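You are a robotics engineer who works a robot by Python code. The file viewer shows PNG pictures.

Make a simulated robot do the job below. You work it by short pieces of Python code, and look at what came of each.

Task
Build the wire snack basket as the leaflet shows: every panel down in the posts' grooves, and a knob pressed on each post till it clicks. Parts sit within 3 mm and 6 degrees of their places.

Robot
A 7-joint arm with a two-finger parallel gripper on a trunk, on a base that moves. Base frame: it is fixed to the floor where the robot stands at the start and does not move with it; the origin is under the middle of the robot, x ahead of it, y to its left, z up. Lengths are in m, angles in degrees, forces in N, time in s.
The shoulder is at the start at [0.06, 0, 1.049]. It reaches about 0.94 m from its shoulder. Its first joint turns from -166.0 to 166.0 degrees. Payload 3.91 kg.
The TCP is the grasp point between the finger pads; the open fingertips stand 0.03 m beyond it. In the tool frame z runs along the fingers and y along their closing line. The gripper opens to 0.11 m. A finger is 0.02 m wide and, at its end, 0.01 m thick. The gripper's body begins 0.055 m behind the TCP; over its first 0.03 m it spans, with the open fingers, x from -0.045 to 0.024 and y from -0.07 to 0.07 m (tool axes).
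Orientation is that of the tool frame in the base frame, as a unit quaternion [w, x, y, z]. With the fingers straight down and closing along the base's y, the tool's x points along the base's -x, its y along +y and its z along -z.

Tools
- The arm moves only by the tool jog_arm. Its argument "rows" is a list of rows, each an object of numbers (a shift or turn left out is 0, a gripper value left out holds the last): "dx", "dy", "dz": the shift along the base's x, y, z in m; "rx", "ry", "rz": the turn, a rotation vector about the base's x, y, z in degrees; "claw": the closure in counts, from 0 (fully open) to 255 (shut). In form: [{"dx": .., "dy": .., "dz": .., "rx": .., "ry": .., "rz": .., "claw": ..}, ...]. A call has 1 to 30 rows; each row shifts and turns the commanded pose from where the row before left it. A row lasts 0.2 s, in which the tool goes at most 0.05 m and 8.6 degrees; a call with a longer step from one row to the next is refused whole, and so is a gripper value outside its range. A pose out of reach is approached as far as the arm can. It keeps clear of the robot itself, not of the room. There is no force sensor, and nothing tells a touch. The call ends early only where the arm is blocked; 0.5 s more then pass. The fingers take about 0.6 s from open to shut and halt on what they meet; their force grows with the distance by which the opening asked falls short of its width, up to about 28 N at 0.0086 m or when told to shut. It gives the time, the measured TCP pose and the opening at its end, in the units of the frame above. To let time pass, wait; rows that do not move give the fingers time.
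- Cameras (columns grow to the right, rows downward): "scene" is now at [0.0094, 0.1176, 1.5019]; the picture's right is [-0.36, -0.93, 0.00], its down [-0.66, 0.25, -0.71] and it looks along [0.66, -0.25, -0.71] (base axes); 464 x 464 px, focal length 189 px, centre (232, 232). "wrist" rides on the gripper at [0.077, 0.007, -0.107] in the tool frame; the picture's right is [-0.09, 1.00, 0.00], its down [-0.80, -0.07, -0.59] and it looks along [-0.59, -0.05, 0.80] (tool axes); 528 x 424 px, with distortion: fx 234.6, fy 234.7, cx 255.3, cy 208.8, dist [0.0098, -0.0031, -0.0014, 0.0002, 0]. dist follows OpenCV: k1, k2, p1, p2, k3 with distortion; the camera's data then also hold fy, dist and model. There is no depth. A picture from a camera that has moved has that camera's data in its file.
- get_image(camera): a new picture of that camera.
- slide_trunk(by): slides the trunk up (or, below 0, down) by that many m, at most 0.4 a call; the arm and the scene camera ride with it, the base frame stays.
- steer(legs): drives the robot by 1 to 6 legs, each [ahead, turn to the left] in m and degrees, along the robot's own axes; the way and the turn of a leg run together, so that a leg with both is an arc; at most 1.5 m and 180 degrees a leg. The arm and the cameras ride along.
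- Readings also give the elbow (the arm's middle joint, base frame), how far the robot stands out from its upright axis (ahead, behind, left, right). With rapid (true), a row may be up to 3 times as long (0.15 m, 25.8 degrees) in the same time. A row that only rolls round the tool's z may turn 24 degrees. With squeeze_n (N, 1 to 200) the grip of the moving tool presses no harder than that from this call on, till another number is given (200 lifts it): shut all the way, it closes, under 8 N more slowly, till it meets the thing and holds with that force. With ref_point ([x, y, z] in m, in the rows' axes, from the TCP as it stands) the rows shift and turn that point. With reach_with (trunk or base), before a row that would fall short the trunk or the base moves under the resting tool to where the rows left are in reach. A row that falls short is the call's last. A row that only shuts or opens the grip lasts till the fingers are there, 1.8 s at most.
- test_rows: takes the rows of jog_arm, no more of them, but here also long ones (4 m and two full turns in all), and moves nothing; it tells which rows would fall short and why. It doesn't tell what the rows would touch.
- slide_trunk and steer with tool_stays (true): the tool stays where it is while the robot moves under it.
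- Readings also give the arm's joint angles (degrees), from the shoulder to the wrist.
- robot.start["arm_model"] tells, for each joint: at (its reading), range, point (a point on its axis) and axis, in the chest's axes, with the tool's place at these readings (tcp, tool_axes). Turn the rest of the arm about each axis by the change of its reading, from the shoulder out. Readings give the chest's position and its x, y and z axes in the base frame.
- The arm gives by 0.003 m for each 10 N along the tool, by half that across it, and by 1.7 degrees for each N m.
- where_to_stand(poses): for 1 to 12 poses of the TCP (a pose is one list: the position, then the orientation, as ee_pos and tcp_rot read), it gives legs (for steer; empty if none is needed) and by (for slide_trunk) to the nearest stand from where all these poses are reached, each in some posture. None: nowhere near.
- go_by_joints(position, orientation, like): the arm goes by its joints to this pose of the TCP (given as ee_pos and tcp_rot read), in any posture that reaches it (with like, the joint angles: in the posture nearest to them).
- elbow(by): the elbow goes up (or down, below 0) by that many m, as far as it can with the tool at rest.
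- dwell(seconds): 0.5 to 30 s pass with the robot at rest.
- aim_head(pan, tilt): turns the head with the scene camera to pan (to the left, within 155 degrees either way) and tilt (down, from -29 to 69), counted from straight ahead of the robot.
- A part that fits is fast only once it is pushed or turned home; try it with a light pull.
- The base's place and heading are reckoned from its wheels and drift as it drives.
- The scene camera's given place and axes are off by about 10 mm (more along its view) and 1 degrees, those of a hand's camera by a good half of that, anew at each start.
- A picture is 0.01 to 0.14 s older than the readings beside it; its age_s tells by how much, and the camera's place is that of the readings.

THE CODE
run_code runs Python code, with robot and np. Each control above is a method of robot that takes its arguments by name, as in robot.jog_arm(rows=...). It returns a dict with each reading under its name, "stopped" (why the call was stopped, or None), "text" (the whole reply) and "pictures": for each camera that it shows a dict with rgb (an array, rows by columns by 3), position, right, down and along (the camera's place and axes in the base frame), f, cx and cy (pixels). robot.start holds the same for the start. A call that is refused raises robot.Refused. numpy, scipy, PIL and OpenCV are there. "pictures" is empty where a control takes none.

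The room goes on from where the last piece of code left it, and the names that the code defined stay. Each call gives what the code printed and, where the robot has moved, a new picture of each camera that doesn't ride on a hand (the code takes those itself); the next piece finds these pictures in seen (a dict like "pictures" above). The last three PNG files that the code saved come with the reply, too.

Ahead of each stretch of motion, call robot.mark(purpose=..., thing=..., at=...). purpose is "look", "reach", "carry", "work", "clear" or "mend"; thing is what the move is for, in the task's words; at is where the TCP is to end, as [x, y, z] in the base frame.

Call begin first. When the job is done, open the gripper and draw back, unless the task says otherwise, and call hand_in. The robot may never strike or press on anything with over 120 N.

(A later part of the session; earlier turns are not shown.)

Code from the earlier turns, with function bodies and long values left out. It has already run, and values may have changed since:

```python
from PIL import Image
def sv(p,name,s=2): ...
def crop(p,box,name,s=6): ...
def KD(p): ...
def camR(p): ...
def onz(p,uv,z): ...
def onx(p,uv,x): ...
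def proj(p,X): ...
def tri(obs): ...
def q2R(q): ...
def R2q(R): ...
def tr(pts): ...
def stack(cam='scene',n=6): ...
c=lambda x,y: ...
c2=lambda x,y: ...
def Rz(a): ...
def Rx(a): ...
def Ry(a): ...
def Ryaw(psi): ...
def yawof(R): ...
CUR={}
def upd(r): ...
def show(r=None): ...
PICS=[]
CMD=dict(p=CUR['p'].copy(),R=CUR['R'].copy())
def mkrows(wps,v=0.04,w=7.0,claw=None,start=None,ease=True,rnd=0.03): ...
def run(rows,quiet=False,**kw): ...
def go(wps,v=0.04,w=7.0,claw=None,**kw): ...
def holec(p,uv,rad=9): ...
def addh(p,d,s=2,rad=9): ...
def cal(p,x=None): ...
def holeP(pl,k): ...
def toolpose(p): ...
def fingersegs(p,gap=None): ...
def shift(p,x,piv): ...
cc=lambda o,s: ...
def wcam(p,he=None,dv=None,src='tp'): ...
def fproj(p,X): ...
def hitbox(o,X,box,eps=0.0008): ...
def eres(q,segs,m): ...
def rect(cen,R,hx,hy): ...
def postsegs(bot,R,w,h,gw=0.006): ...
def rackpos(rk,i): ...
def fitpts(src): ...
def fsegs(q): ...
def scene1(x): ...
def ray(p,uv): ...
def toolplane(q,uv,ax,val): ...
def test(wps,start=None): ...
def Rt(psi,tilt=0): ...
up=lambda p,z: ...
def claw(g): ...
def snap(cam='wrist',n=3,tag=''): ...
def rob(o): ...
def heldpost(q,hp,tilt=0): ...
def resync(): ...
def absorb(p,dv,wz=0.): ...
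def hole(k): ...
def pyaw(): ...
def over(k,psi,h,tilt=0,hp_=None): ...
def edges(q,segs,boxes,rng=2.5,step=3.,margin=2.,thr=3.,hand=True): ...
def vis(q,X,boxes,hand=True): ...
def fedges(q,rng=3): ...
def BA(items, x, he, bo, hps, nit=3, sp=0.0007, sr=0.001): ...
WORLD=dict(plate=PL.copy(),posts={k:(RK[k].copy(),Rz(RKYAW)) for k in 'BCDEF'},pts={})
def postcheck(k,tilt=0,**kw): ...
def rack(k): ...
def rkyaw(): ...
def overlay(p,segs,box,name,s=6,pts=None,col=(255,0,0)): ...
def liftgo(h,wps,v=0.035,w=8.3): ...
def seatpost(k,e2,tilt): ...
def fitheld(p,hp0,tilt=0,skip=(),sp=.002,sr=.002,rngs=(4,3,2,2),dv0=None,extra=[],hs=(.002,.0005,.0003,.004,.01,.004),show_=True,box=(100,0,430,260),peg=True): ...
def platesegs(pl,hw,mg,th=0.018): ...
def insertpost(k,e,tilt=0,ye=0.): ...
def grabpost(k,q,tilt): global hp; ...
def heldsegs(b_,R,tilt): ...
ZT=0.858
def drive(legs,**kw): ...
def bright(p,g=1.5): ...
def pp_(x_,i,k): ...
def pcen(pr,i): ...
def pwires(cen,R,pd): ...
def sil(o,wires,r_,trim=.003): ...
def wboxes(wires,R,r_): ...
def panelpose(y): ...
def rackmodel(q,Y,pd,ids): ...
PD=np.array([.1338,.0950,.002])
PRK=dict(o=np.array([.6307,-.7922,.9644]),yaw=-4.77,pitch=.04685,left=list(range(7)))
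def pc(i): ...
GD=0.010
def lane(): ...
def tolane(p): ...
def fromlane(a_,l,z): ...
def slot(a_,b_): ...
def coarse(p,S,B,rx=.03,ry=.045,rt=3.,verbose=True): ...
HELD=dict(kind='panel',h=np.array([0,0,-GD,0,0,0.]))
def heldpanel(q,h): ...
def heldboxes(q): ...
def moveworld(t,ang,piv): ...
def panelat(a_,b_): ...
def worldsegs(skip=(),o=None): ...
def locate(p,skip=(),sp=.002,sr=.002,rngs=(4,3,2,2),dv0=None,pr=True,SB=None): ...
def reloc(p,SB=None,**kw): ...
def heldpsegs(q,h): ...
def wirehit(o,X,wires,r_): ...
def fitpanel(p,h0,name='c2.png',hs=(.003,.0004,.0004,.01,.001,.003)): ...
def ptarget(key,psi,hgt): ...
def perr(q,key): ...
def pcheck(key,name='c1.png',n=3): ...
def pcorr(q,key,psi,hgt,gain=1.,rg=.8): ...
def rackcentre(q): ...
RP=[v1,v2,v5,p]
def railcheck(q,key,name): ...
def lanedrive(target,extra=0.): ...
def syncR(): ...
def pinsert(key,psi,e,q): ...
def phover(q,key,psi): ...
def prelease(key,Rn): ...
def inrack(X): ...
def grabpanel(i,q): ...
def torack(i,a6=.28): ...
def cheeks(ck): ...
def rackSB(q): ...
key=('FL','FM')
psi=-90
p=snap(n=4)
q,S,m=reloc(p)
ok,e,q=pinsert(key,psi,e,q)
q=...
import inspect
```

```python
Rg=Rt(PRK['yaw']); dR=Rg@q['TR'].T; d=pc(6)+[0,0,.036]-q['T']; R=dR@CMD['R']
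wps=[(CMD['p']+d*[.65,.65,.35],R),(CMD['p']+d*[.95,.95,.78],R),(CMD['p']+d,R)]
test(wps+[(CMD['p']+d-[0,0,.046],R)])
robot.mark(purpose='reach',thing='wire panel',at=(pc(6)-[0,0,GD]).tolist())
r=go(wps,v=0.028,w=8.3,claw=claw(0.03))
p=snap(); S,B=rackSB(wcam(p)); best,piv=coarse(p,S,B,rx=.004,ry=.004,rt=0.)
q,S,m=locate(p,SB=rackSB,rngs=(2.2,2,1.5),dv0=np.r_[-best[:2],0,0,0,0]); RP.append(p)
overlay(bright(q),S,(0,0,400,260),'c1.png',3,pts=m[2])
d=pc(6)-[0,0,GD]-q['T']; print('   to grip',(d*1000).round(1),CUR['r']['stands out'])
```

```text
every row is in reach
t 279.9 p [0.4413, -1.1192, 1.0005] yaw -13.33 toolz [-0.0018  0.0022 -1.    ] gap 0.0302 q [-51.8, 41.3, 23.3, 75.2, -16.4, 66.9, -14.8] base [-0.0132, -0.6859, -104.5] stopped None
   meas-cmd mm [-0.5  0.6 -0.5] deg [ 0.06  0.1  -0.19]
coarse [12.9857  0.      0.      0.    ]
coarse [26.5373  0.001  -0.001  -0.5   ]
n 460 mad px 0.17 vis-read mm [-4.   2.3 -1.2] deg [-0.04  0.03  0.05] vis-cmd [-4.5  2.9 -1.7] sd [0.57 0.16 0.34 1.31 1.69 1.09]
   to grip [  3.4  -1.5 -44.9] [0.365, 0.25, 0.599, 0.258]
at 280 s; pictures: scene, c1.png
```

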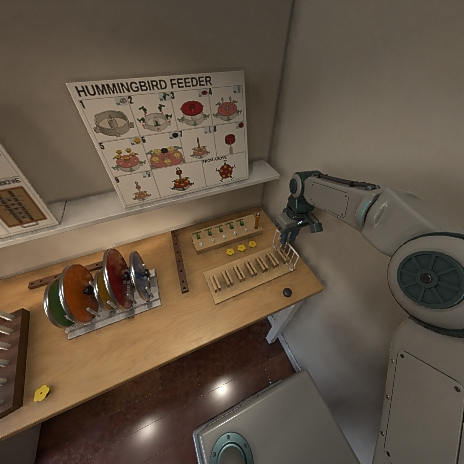

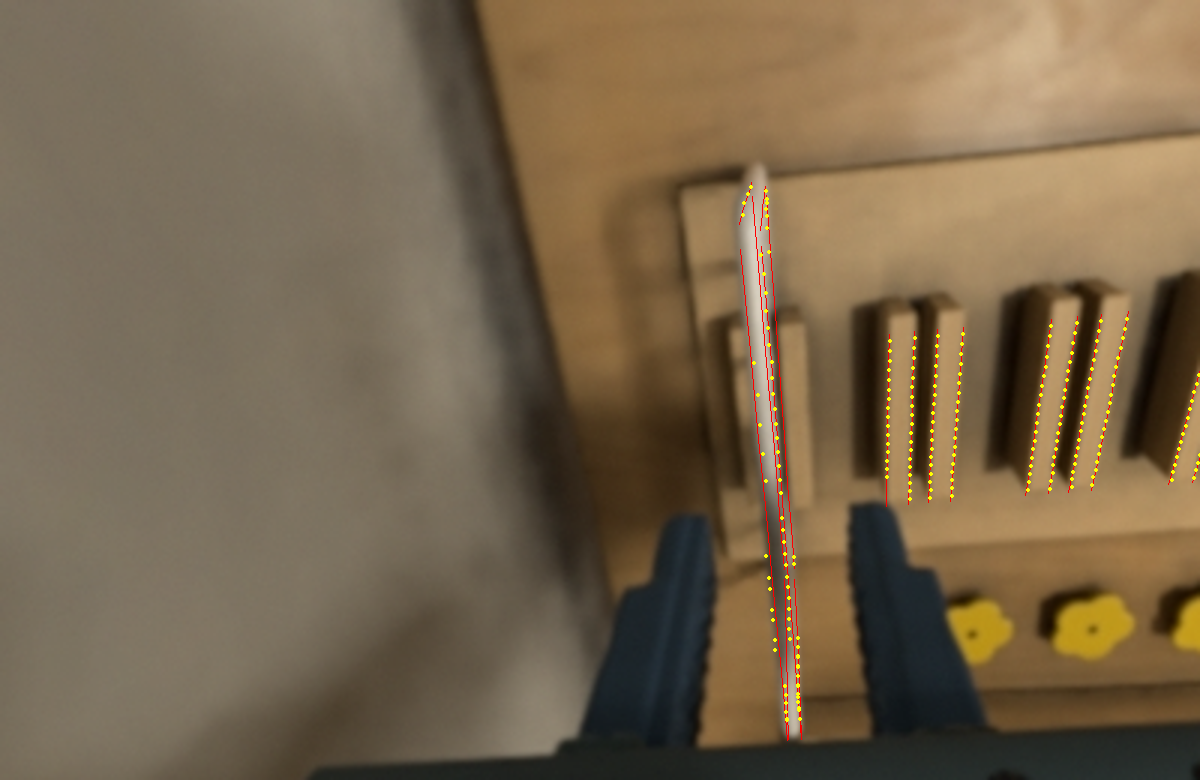

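```python
r=go([(CMD['p']+d*[1,1,.3],CMD['R']),(CMD['p']+d,CMD['R'])],v=0.016,quiet=True)
r=run([dict(claw=255)]); assert .003<CUR['gap']<.006
PRK['left'].remove(6); HELD['kind']='panel'; HELD['h']=np.array([0,0,-GD,0,0,0.])
p=snap(); pg=p
q,S,m=locate(p,SB=rackSB,rngs=(2.2,2,1.5)); h=q['TR'].T@(pc(6)-q['T']); print('   rail in tool',(h*1000).round(2)); HELD['h'][[0,2]]=h[[0,2]]
key=('NL','NM'); psi=-90
robot.mark(purpose='carry',thing='wire panel',at=(slot(*key)+[0,0,.089]).tolist())
a0,l0,_=tolane(CMD['p'])
liftgo(.035,[(fromlane(a0-.02,l0-.01,1.075),CMD['R']),(fromlane(a0-.075,l0-.03,1.11),CMD['R']),(fromlane(.12,.48,1.15),Rz(-45)@CMD['R'])])
pu=snap(n=4); hh=fitpanel(pu,HELD['h'],'c2.png')
```

```text
t 281.6 p [0.4449, -1.1213, 0.9543] yaw -13.33 toolz [-0.002   0.0002 -1.    ] gap 0.0041 q [-52.4, 44.8, 22.3, 76.7, -17.6, 62.1, -14.0] base [-0.0132, -0.6859, -104.5] stopped None
   meas-cmd mm [-0.3  0.  -1.8] deg [-0.06  0.11 -0.19]
n 386 mad px 0.21 vis-read mm [0.2 1.  0.9] deg [-0.03  0.02 -0.03] vis-cmd [-0.1  1.1 -0.9] sd [1.95 0.46 0.29 1.38 1.71 1.42]
   rail in tool [ 4.79  0.77 -9.21]
t 284.9 p [0.422, -0.9213, 1.1498] yaw -58.15 toolz [-0.0035  0.0019 -1.    ] gap 0.0041 q [-65.4, 16.6, 21.8, 88.5, -6.2, 76.5, 41.6] base [-0.0132, -0.6859, -104.5] stopped None
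   meas-cmd mm [ 0.5  1.  -0.2] deg [ 0.06  0.25 -0.02]
held [ 3.01  0.22 -9.18] [-0.34 -0.    0.2 ] near bottom [69.9   1.02 85.82] far bottom [-63.9    0.54  85.81] res [None, -0.13, 0.03, None, -0.06, None, -0.39, 0.24, 0.07]
at 285 s; pictures: scene, c2.png
```

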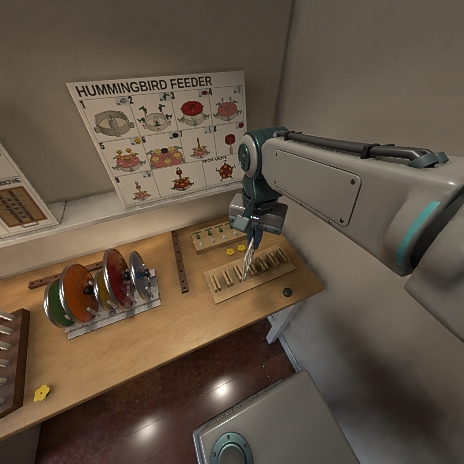

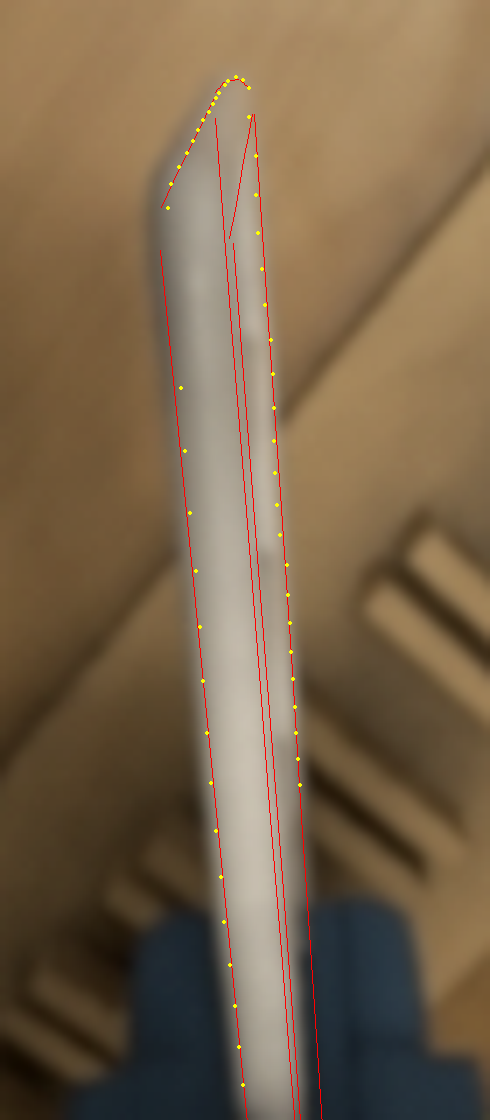

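```python
for x0 in (0.,.002,.005):
    fitpanel(pu,np.array([x0,0,-.0092,.001,0,0]),None)
for x0 in (0.,.002,.005):
    fitpanel(pg,np.array([x0,0,-.0092,.001,0,0]),None)
print(len(PICS),len(RP))
ims=[]
idx=[i for i,p_ in enumerate(PICS) if isinstance(p_,dict)]
print([ (i,round(PICS[i].get('t',-1),1) if 't' in PICS[i] else None) for i in idx[-5:]], PICS[-1].keys())
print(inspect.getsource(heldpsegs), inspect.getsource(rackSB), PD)
```

```text
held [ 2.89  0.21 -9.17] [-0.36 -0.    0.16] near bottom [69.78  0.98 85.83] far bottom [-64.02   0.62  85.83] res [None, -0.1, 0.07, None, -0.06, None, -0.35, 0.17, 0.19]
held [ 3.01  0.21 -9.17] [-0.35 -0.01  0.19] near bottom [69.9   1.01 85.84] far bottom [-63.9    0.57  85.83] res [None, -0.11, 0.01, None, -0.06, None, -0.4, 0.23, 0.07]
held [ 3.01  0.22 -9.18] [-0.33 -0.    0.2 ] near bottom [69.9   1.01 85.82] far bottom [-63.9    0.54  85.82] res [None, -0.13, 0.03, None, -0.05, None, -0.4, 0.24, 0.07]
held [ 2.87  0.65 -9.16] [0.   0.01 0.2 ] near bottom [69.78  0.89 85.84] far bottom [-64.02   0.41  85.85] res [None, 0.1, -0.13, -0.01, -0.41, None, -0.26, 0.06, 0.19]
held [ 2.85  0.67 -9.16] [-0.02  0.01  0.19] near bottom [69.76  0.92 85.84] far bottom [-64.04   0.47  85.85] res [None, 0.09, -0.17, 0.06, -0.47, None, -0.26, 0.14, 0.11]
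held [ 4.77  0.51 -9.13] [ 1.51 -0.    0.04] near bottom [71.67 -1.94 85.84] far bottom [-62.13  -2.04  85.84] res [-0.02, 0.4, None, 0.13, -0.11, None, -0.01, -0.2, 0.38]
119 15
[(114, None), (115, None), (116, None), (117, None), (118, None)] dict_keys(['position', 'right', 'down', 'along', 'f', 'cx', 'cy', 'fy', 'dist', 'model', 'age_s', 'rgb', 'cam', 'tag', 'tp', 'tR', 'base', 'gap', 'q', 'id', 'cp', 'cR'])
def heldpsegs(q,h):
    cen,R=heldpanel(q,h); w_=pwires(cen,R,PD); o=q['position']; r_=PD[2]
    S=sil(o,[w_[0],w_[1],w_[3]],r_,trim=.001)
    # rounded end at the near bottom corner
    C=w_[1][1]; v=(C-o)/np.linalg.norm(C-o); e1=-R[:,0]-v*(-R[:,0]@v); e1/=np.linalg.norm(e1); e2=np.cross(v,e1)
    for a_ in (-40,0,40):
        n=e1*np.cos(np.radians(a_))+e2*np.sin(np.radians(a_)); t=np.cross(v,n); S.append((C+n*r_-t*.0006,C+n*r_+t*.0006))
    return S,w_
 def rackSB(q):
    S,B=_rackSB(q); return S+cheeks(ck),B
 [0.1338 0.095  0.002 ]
at 285 s; pictures: none, as the robot has not moved
```

```python
HELD['h']=np.array([.0031,0,-.0092,.001,0,0]); syncR(); r=lanedrive(slot(*key),extra=.02)
p=snap(n=4); q,S,m=reloc(p)
overlay(q,S,(0,0,528,300),'c1.png',3,pts=m[2]); print(WORLD['plate'], tolane(slot(*key)), tolane(CMD['p']))
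```

```text
drive -1.260 turn 1.85 (gap -0.012 heading -0.95)
t 291.2 p [0.7105, 0.2827, 1.1491] yaw -58.05 toolz [ 0.0008 -0.0027 -1.    ] gap 0.0041 q [-65.4, 16.3, 21.8, 88.9, -6.2, 75.9, 41.6] base [0.2712, 0.522, -104.2] stopped None
   meas-cmd mm [ 3.  -5.9 -0.8] deg [-0.25 -0.17 -0.2 ]
coarse [12.5754  0.002  -0.025  -2.    ]
coarse [24.6652  0.003  -0.026  -2.    ]
n 233 mad px 0.26 vis-read mm [ 0.3 -0.   0.9] deg [ 0.16  0.01 -0.05] vis-cmd [ 3.4 -5.9  0.1] sd [0.3  0.31 0.3  1.26 1.23 0.67]
n 233 mad px 0.25 vis-read mm [0.  0.  0.9] deg [0.16 0.01 0.  ] vis-cmd [ 3.  -5.9  0.1] sd [0.3  0.3  0.3  1.25 1.22 0.63]
[  0.7417   0.2299   0.879  -15.5086   0.1505   0.15  ] [0.0911 0.4543 0.879 ] [0.1193 0.4802 1.1499]
at 291 s; pictures: scene, c1.png
```

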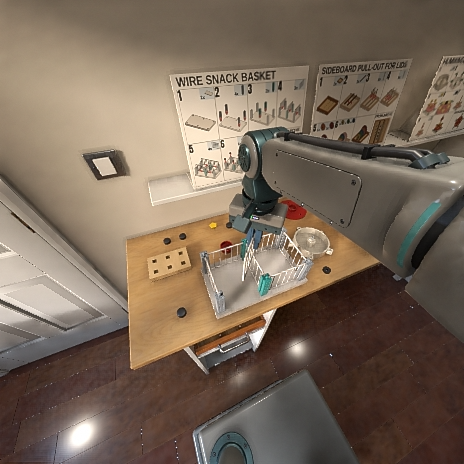

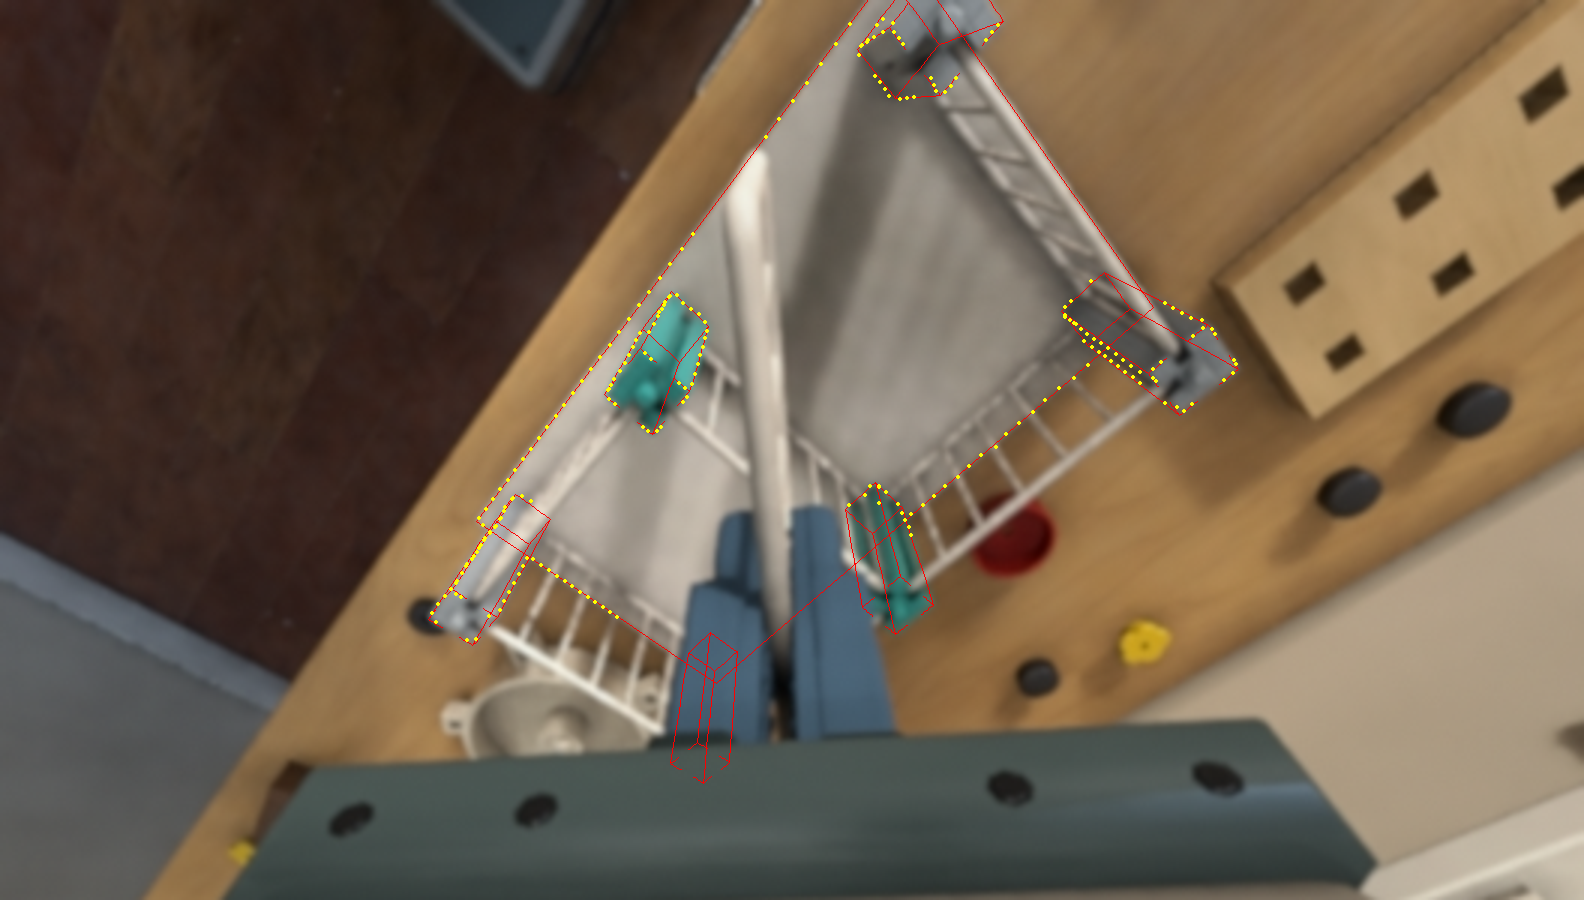

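```python
KP=[q]
e,ye,Rp,q=phover(q,key,psi); KP.append(q)
railcheck(q,('FL','FM'),'c1.png')
```

```text
t 293.3 p [0.6874, 0.3182, 1.0829] yaw -105.53 toolz [-0.0048 -0.0036 -1.    ] gap 0.0041 q [-71.8, 13.6, 16.6, 103.4, -4.5, 63.8, 91.2] base [0.2712, 0.5218, -104.2] stopped None
   meas-cmd mm [ 2.  -7.   0.2] deg [-0.36  0.28 -0.14]
n 183 mad px 0.26 vis-read mm [1.4 1.8 0.7] deg [0.03 0.02 0.  ] vis-cmd [ 3.4 -5.2  0.9] sd [0.21 0.21 0.29 1.03 1.26 0.67]
   bottom-seat mm [ -0.23   0.5  116.79] top [0.43 0.71] yaw err -0.07 up [0.007  0.0023 1.    ]
at 293 s; pictures: scene, c2.png, c1.png
```

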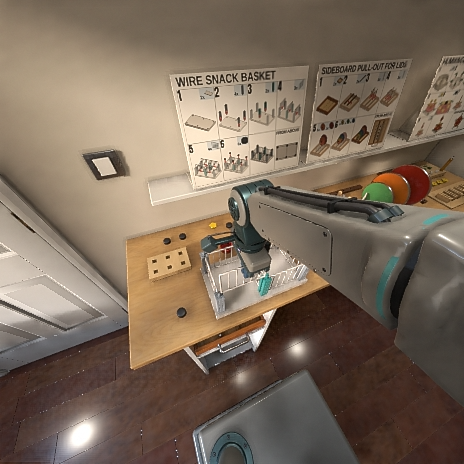

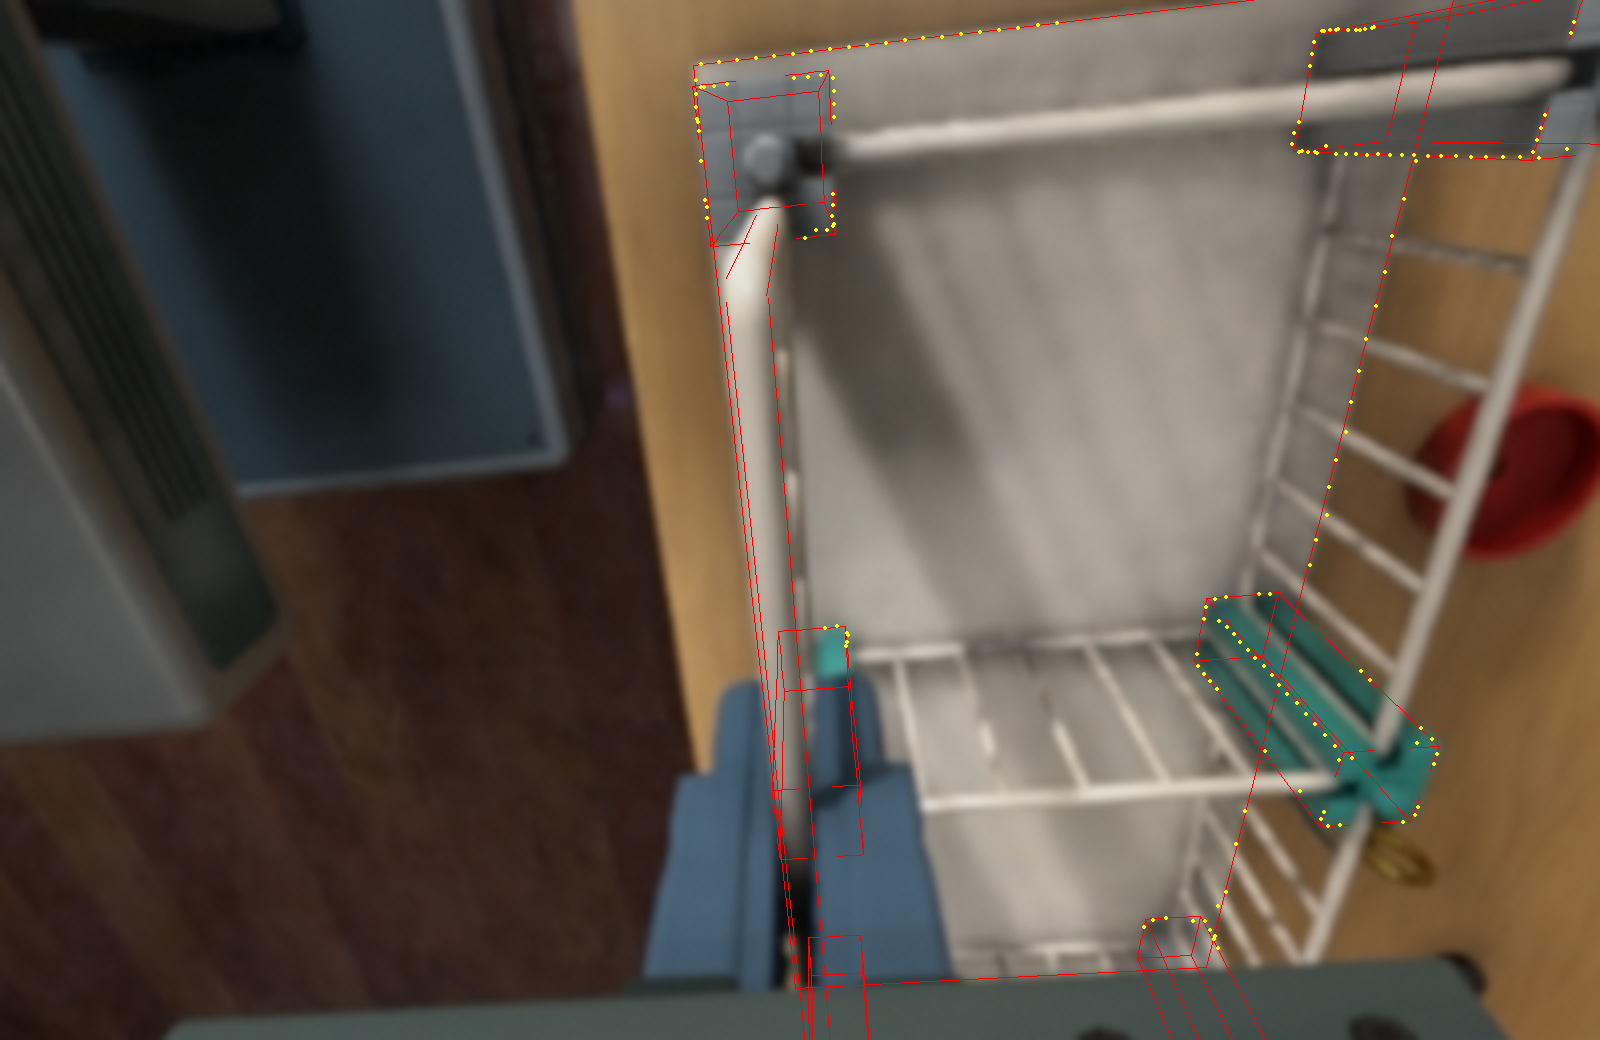

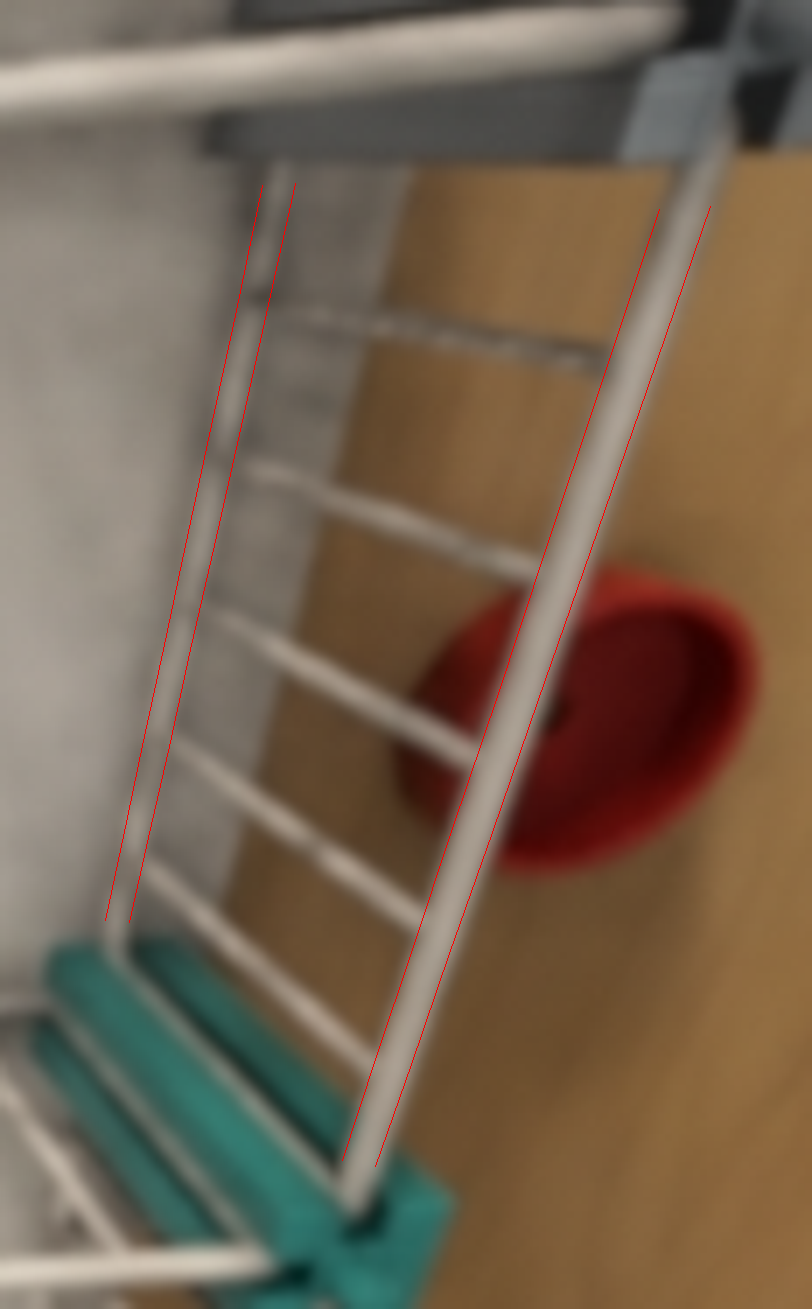

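```python
ok,e,q=pinsert(key,psi,e,q); print(ok); KP.append(q)
```

```text
t 294.7 p [0.6878, 0.3178, 1.0528] yaw -105.53 toolz [-0.0048 -0.0036 -1.    ] gap 0.0041 q [-72.0, 15.5, 16.5, 106.0, -5.3, 59.4, 91.9] base [0.2712, 0.5218, -104.2] stopped None
   meas-cmd mm [ 2.2 -7.  -1.1] deg [-0.36  0.28 -0.14]
n 179 mad px 0.30 vis-read mm [1.8 1.8 2.5] deg [0.03 0.01 0.08] vis-cmd [ 4.  -5.1  1.4] sd [0.15 0.17 0.26 0.99 1.23 0.62]
   bottom-seat mm [ 0.64  0.19 88.51] top [1.17 0.38] yaw err 0.07 up [0.0056 0.002  1.    ]
n 185 mad px 0.26 vis-read mm [0.4 0.8 0.6] deg [ 0.3  -0.02  0.3 ] vis-cmd [ 4.  -6.2  0.3] sd [0.09 0.1  0.27 1.05 1.07 0.5 ]
   bottom-seat mm [ 0.3  -0.59 43.85] top [ 0.83 -0.78] yaw err 0.23 up [ 0.0056 -0.0021  1.    ]
t 297.6 p [0.6871, 0.3175, 0.9692] yaw -105.53 toolz [ 0.  0. -1.] gap 0.0041 q [-73.0, 22.2, 15.5, 112.1, -8.0, 46.8, 94.1] base [0.2712, 0.5218, -104.2] stopped None
   meas-cmd mm [ 2.  -7.5  3.2] deg [-0.15  0.   -0.14]
n 131 mad px 0.34 vis-read mm [ 0.6 -2.5  0.8] deg [-0.02  0.03 -0.15] vis-cmd [ 2.6 -9.9  4. ] sd [0.05 0.27 0.24 1.51 1.11 1.01]
   bottom-seat mm [-0.83 -4.23  3.2 ] top [-0.7  -4.25] yaw err -0.18 up [ 0.0014 -0.0002  1.    ]
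True
at 298 s; pictures: scene, c1.png
```

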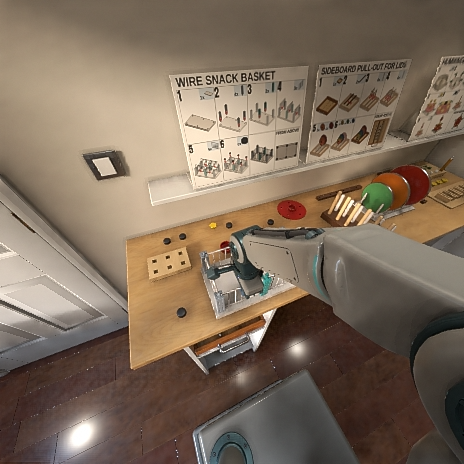

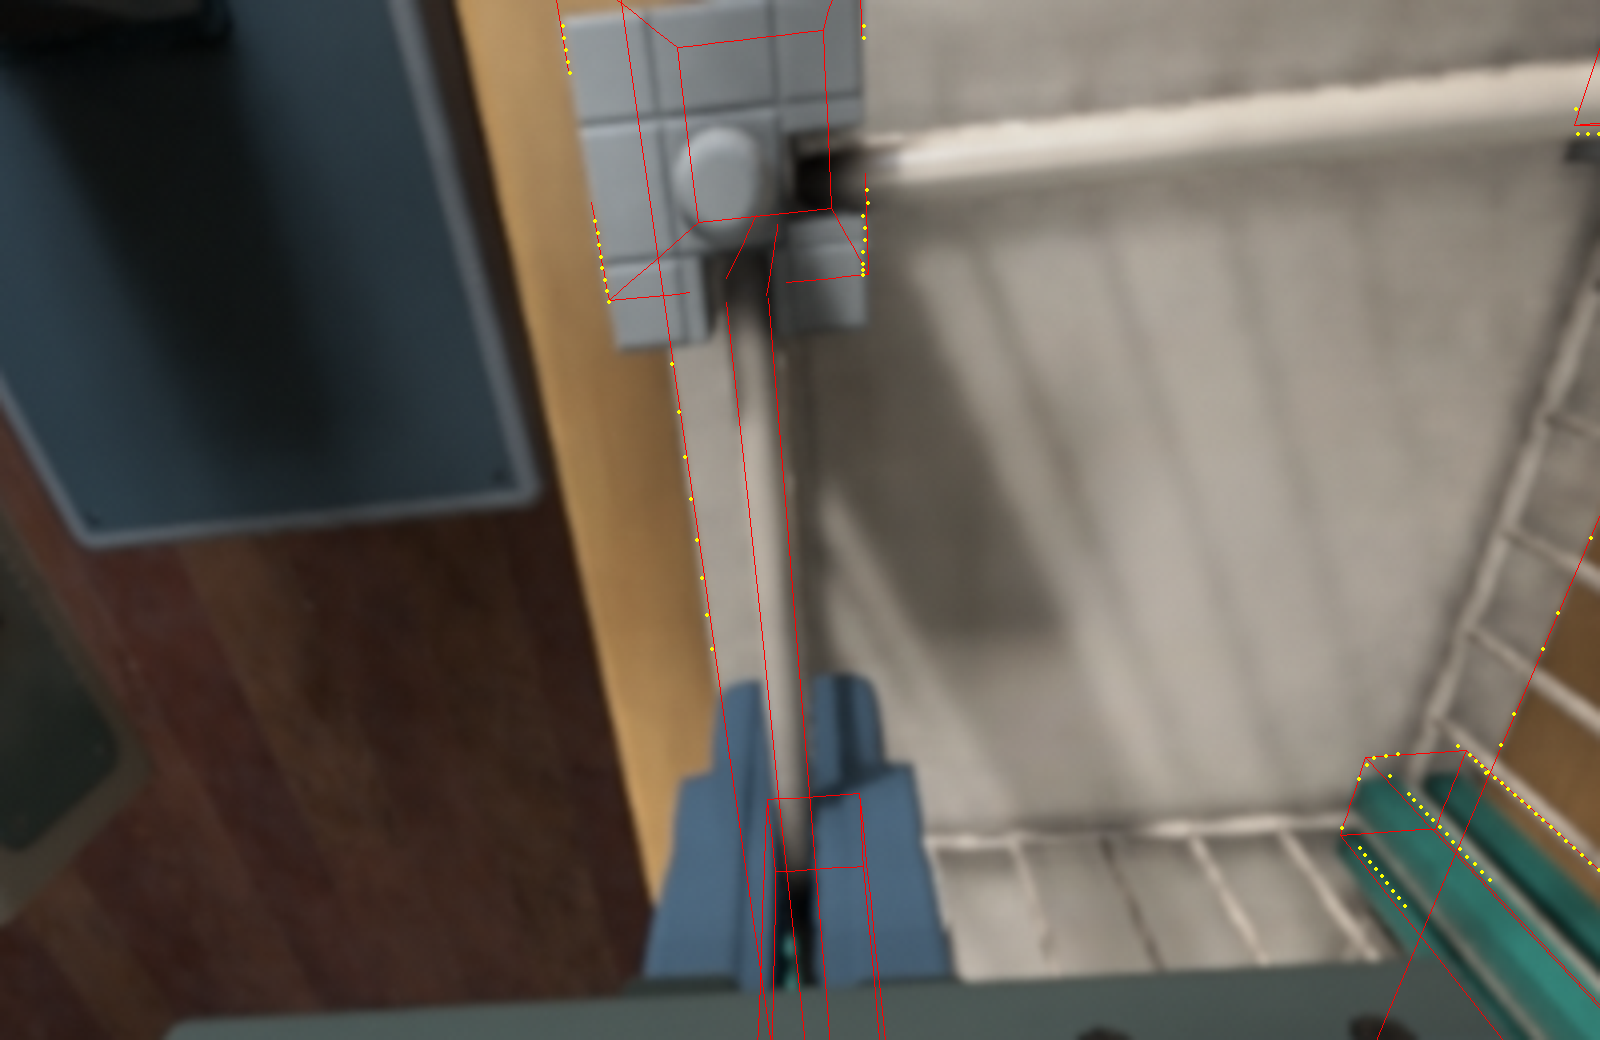

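```python
p=PICS[-1]
q,S,m=locate(p,dv0=np.array([.0012,.0015,.0008,0,0,0])); KP[-1]=q; perr(q,key)
overlay(q,S,(60,0,460,260),'c1.png',4,pts=m[2])
crop(p,(190,0,290,100),'c2.png',10)
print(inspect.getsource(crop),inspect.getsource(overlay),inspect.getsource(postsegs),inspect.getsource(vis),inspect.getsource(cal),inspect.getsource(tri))
print(robot.start['arm_model'])
```

```text
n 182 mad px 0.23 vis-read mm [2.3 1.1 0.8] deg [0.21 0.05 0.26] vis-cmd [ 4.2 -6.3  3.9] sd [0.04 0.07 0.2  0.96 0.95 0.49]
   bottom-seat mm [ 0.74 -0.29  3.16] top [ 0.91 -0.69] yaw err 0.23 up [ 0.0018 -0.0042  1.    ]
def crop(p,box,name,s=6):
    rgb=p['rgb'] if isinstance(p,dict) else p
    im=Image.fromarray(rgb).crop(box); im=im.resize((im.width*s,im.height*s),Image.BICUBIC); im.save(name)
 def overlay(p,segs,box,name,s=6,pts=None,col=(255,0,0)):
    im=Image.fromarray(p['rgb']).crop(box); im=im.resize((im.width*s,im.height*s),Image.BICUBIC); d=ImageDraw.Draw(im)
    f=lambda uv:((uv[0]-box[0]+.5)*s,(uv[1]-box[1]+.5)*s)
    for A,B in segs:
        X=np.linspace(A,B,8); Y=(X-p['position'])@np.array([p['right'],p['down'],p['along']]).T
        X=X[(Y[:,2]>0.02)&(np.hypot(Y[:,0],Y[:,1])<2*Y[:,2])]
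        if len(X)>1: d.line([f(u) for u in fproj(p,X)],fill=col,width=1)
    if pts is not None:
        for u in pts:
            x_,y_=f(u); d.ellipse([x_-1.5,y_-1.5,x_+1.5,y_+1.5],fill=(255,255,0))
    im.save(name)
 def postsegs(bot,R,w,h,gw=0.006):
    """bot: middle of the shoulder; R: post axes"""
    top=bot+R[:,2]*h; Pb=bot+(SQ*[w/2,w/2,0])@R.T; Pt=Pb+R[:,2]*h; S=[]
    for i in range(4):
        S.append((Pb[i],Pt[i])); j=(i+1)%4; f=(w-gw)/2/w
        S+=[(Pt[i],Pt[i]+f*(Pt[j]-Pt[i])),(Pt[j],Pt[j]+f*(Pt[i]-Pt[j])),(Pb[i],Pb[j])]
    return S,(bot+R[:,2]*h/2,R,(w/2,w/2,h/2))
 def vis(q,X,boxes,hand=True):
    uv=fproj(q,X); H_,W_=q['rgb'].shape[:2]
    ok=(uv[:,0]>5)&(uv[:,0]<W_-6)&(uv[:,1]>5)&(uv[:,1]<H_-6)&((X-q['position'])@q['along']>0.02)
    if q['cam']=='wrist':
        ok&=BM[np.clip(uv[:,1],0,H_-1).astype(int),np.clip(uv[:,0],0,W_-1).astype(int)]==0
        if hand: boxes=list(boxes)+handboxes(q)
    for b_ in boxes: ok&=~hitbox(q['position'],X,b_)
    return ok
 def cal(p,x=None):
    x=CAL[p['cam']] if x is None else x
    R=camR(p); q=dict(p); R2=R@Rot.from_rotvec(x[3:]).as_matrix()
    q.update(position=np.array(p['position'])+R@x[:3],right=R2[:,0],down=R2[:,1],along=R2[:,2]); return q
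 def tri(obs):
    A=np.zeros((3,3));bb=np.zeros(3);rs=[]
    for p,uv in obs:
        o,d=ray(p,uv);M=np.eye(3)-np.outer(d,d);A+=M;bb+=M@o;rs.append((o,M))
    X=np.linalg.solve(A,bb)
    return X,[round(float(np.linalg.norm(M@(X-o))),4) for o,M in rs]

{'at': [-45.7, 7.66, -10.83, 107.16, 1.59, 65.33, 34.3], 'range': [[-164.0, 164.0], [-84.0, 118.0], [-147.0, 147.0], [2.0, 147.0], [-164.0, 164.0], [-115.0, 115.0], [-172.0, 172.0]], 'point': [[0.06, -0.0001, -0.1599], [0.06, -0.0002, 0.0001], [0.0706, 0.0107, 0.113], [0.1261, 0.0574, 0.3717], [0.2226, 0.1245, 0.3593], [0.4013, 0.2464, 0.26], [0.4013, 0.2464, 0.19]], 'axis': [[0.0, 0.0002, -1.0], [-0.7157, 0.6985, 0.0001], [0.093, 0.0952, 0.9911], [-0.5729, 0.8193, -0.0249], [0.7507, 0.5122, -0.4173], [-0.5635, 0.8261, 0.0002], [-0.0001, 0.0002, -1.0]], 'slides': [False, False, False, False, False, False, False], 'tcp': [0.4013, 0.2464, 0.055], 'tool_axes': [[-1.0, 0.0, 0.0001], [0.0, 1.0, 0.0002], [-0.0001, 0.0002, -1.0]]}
at 298 s; pictures: c1.png, c2.png
```

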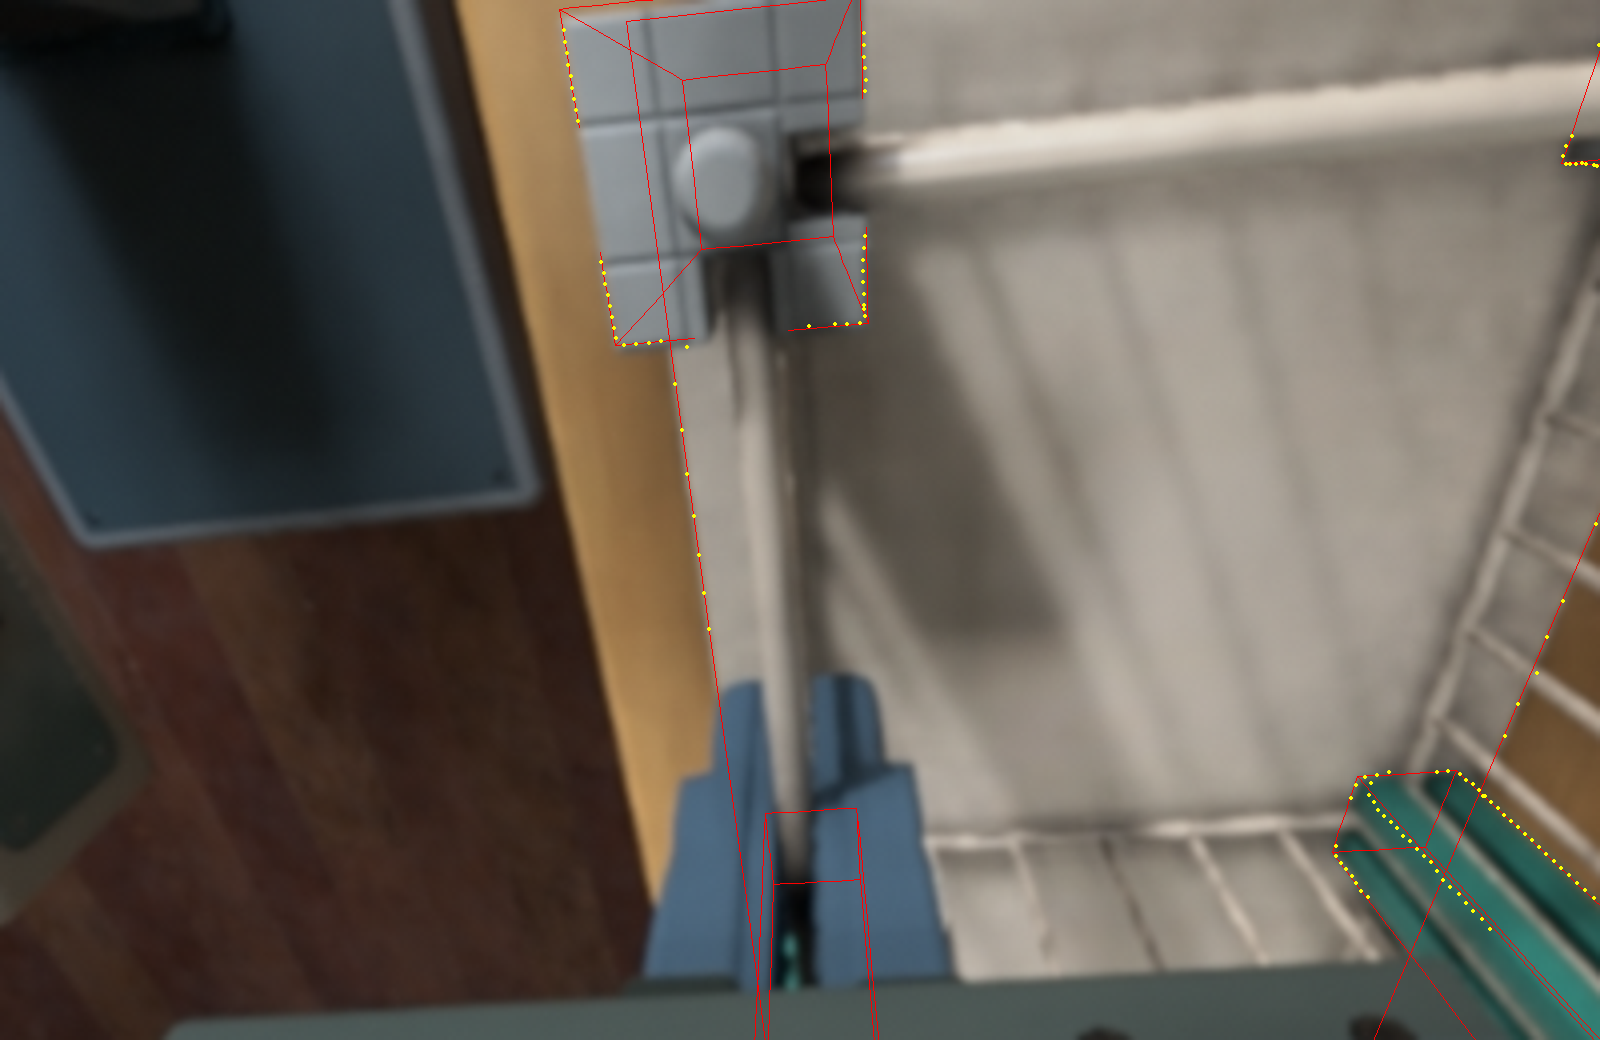

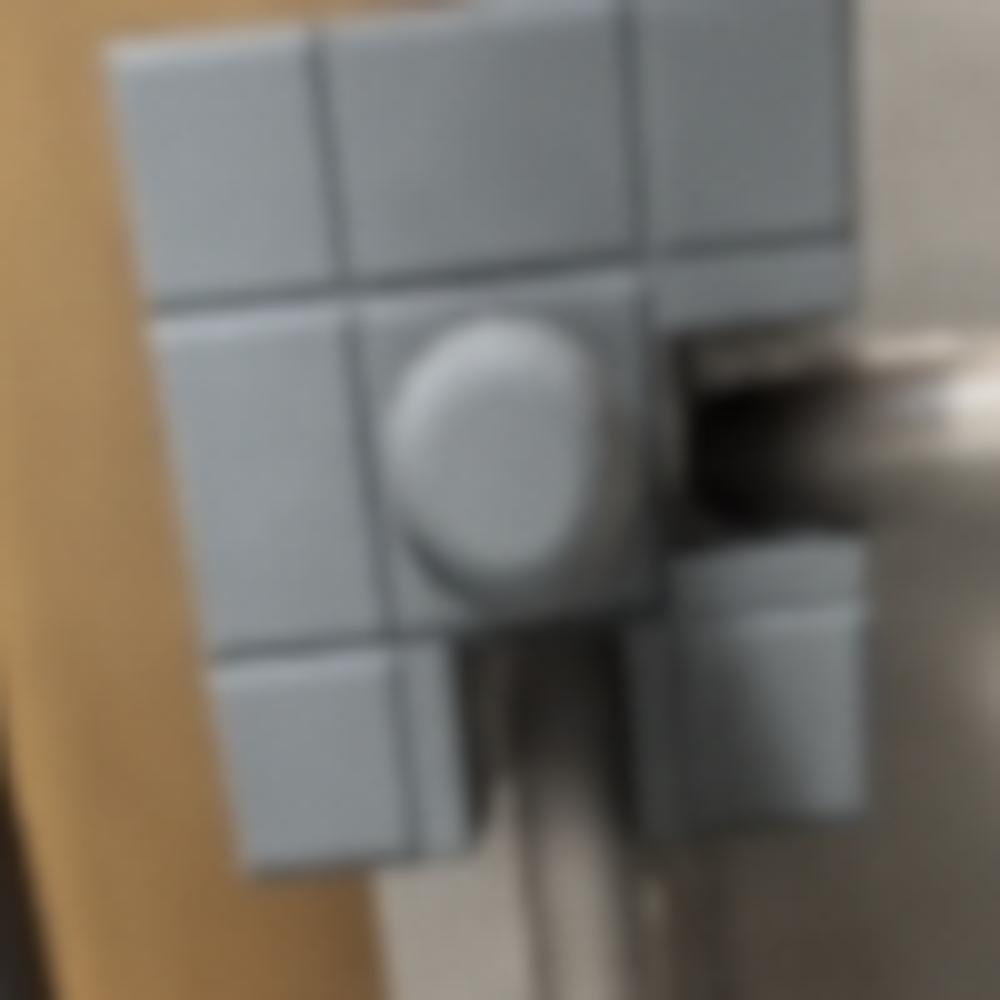

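```python
K0={'K1':(0.675,0.62),'K2':(1.01,0.60),'K3':(1.0,0.535),'K4':(0.985,0.325),'K5':(0.915,0.14)}
out=[]
for i,p_ in enumerate(PICS):
    if p_['cam']!='wrist': continue
    qq=wcam(p_)
    for k,xy in K0.items():
        X=np.array([[xy[0],xy[1],ZT+.006]]); dd=np.linalg.norm(X[0]-qq['position'])
        if (X[0]-qq['position'])@qq['along']<.05: continue
        uv=fproj(qq,X)[0]
        if 15<uv[0]<513 and 15<uv[1]<235 and dd<.36 and i<75: out.append((round(dd,3),i,k,uv.round(0).tolist(),p_['base']))
out.sort(); 
for o in out[:30]: print(o)
ims=[]
for dd,i,k,uv,_ in out[:24]:
    ims.append(Image.fromarray(bright(PICS[i],1.6)['rgb']).crop((int(uv[0])-28,int(uv[1])-28,int(uv[0])+28,int(uv[1])+28)).resize((252,252),Image.BICUBIC))
W=Image.new('RGB',(252*6,252*4))
for j,im in enumerate(ims): W.paste(im,(252*(j%6),252*(j//6)))
W.save('c1.png')
```

```text
(np.float64(0.261), 41, 'K3', [57.0, 27.0], [0.1957, 0.5665, -95.2])
(np.float64(0.264), 18, 'K3', [93.0, 103.0], [0.1957, 0.5665, -95.2])
(np.float64(0.268), 41, 'K2', [96.0, 120.0], [0.1957, 0.5665, -95.2])
(np.float64(0.268), 60, 'K1', [460.0, 55.0], [0.195, 0.5978, -96.5])
(np.float64(0.273), 15, 'K5', [89.0, 127.0], [0.1957, 0.5665, -95.2])
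(np.float64(0.274), 13, 'K5', [87.0, 128.0], [0.1957, 0.5665, -95.2])
(np.float64(0.275), 35, 'K3', [267.0, 186.0], [0.1957, 0.5665, -95.2])
(np.float64(0.276), 14, 'K5', [89.0, 127.0], [0.1957, 0.5664, -95.2])
(np.float64(0.276), 16, 'K5', [88.0, 128.0], [0.1957, 0.5664, -95.2])
(np.float64(0.278), 23, 'K2', [281.0, 188.0], [0.1957, 0.5665, -95.2])
(np.float64(0.278), 29, 'K2', [237.0, 190.0], [0.1957, 0.5665, -95.2])
(np.float64(0.28), 23, 'K3', [225.0, 189.0], [0.1957, 0.5665, -95.2])
(np.float64(0.282), 12, 'K5', [94.0, 125.0], [0.1957, 0.5665, -95.2])
(np.float64(0.282), 18, 'K2', [121.0, 172.0], [0.1957, 0.5665, -95.2])
(np.float64(0.286), 35, 'K2', [324.0, 184.0], [0.1957, 0.5665, -95.2])
(np.float64(0.288), 41, 'K1', [497.0, 71.0], [0.1957, 0.5665, -95.2])
(np.float64(0.291), 29, 'K3', [182.0, 191.0], [0.1957, 0.5665, -95.2])
(np.float64(0.292), 11, 'K5', [102.0, 120.0], [0.1957, 0.5665, -95.2])
(np.float64(0.298), 10, 'K5', [108.0, 126.0], [0.1957, 0.5665, -95.2])
(np.float64(0.299), 18, 'K1', [468.0, 133.0], [0.1957, 0.5665, -95.2])
(np.float64(0.302), 59, 'K1', [430.0, 50.0], [0.195, 0.5978, -96.5])
(np.float64(0.309), 40, 'K3', [98.0, 30.0], [0.1957, 0.5664, -95.2])
(np.float64(0.31), 17, 'K3', [120.0, 90.0], [0.1957, 0.5664, -95.2])
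(np.float64(0.312), 39, 'K4', [42.0, 147.0], [0.1957, 0.5665, -95.2])
(np.float64(0.314), 34, 'K3', [266.0, 157.0], [0.1957, 0.5665, -95.2])
(np.float64(0.315), 40, 'K2', [124.0, 107.0], [0.1957, 0.5664, -95.2])
(np.float64(0.319), 22, 'K2', [277.0, 157.0], [0.1957, 0.5665, -95.2])
(np.float64(0.319), 38, 'K4', [48.0, 140.0], [0.1957, 0.5665, -95.2])
(np.float64(0.321), 22, 'K3', [227.0, 158.0], [0.1957, 0.5665, -95.2])
(np.float64(0.322), 28, 'K2', [241.0, 162.0], [0.1957, 0.5665, -95.2])
at 298 s; pictures: c1.png
```

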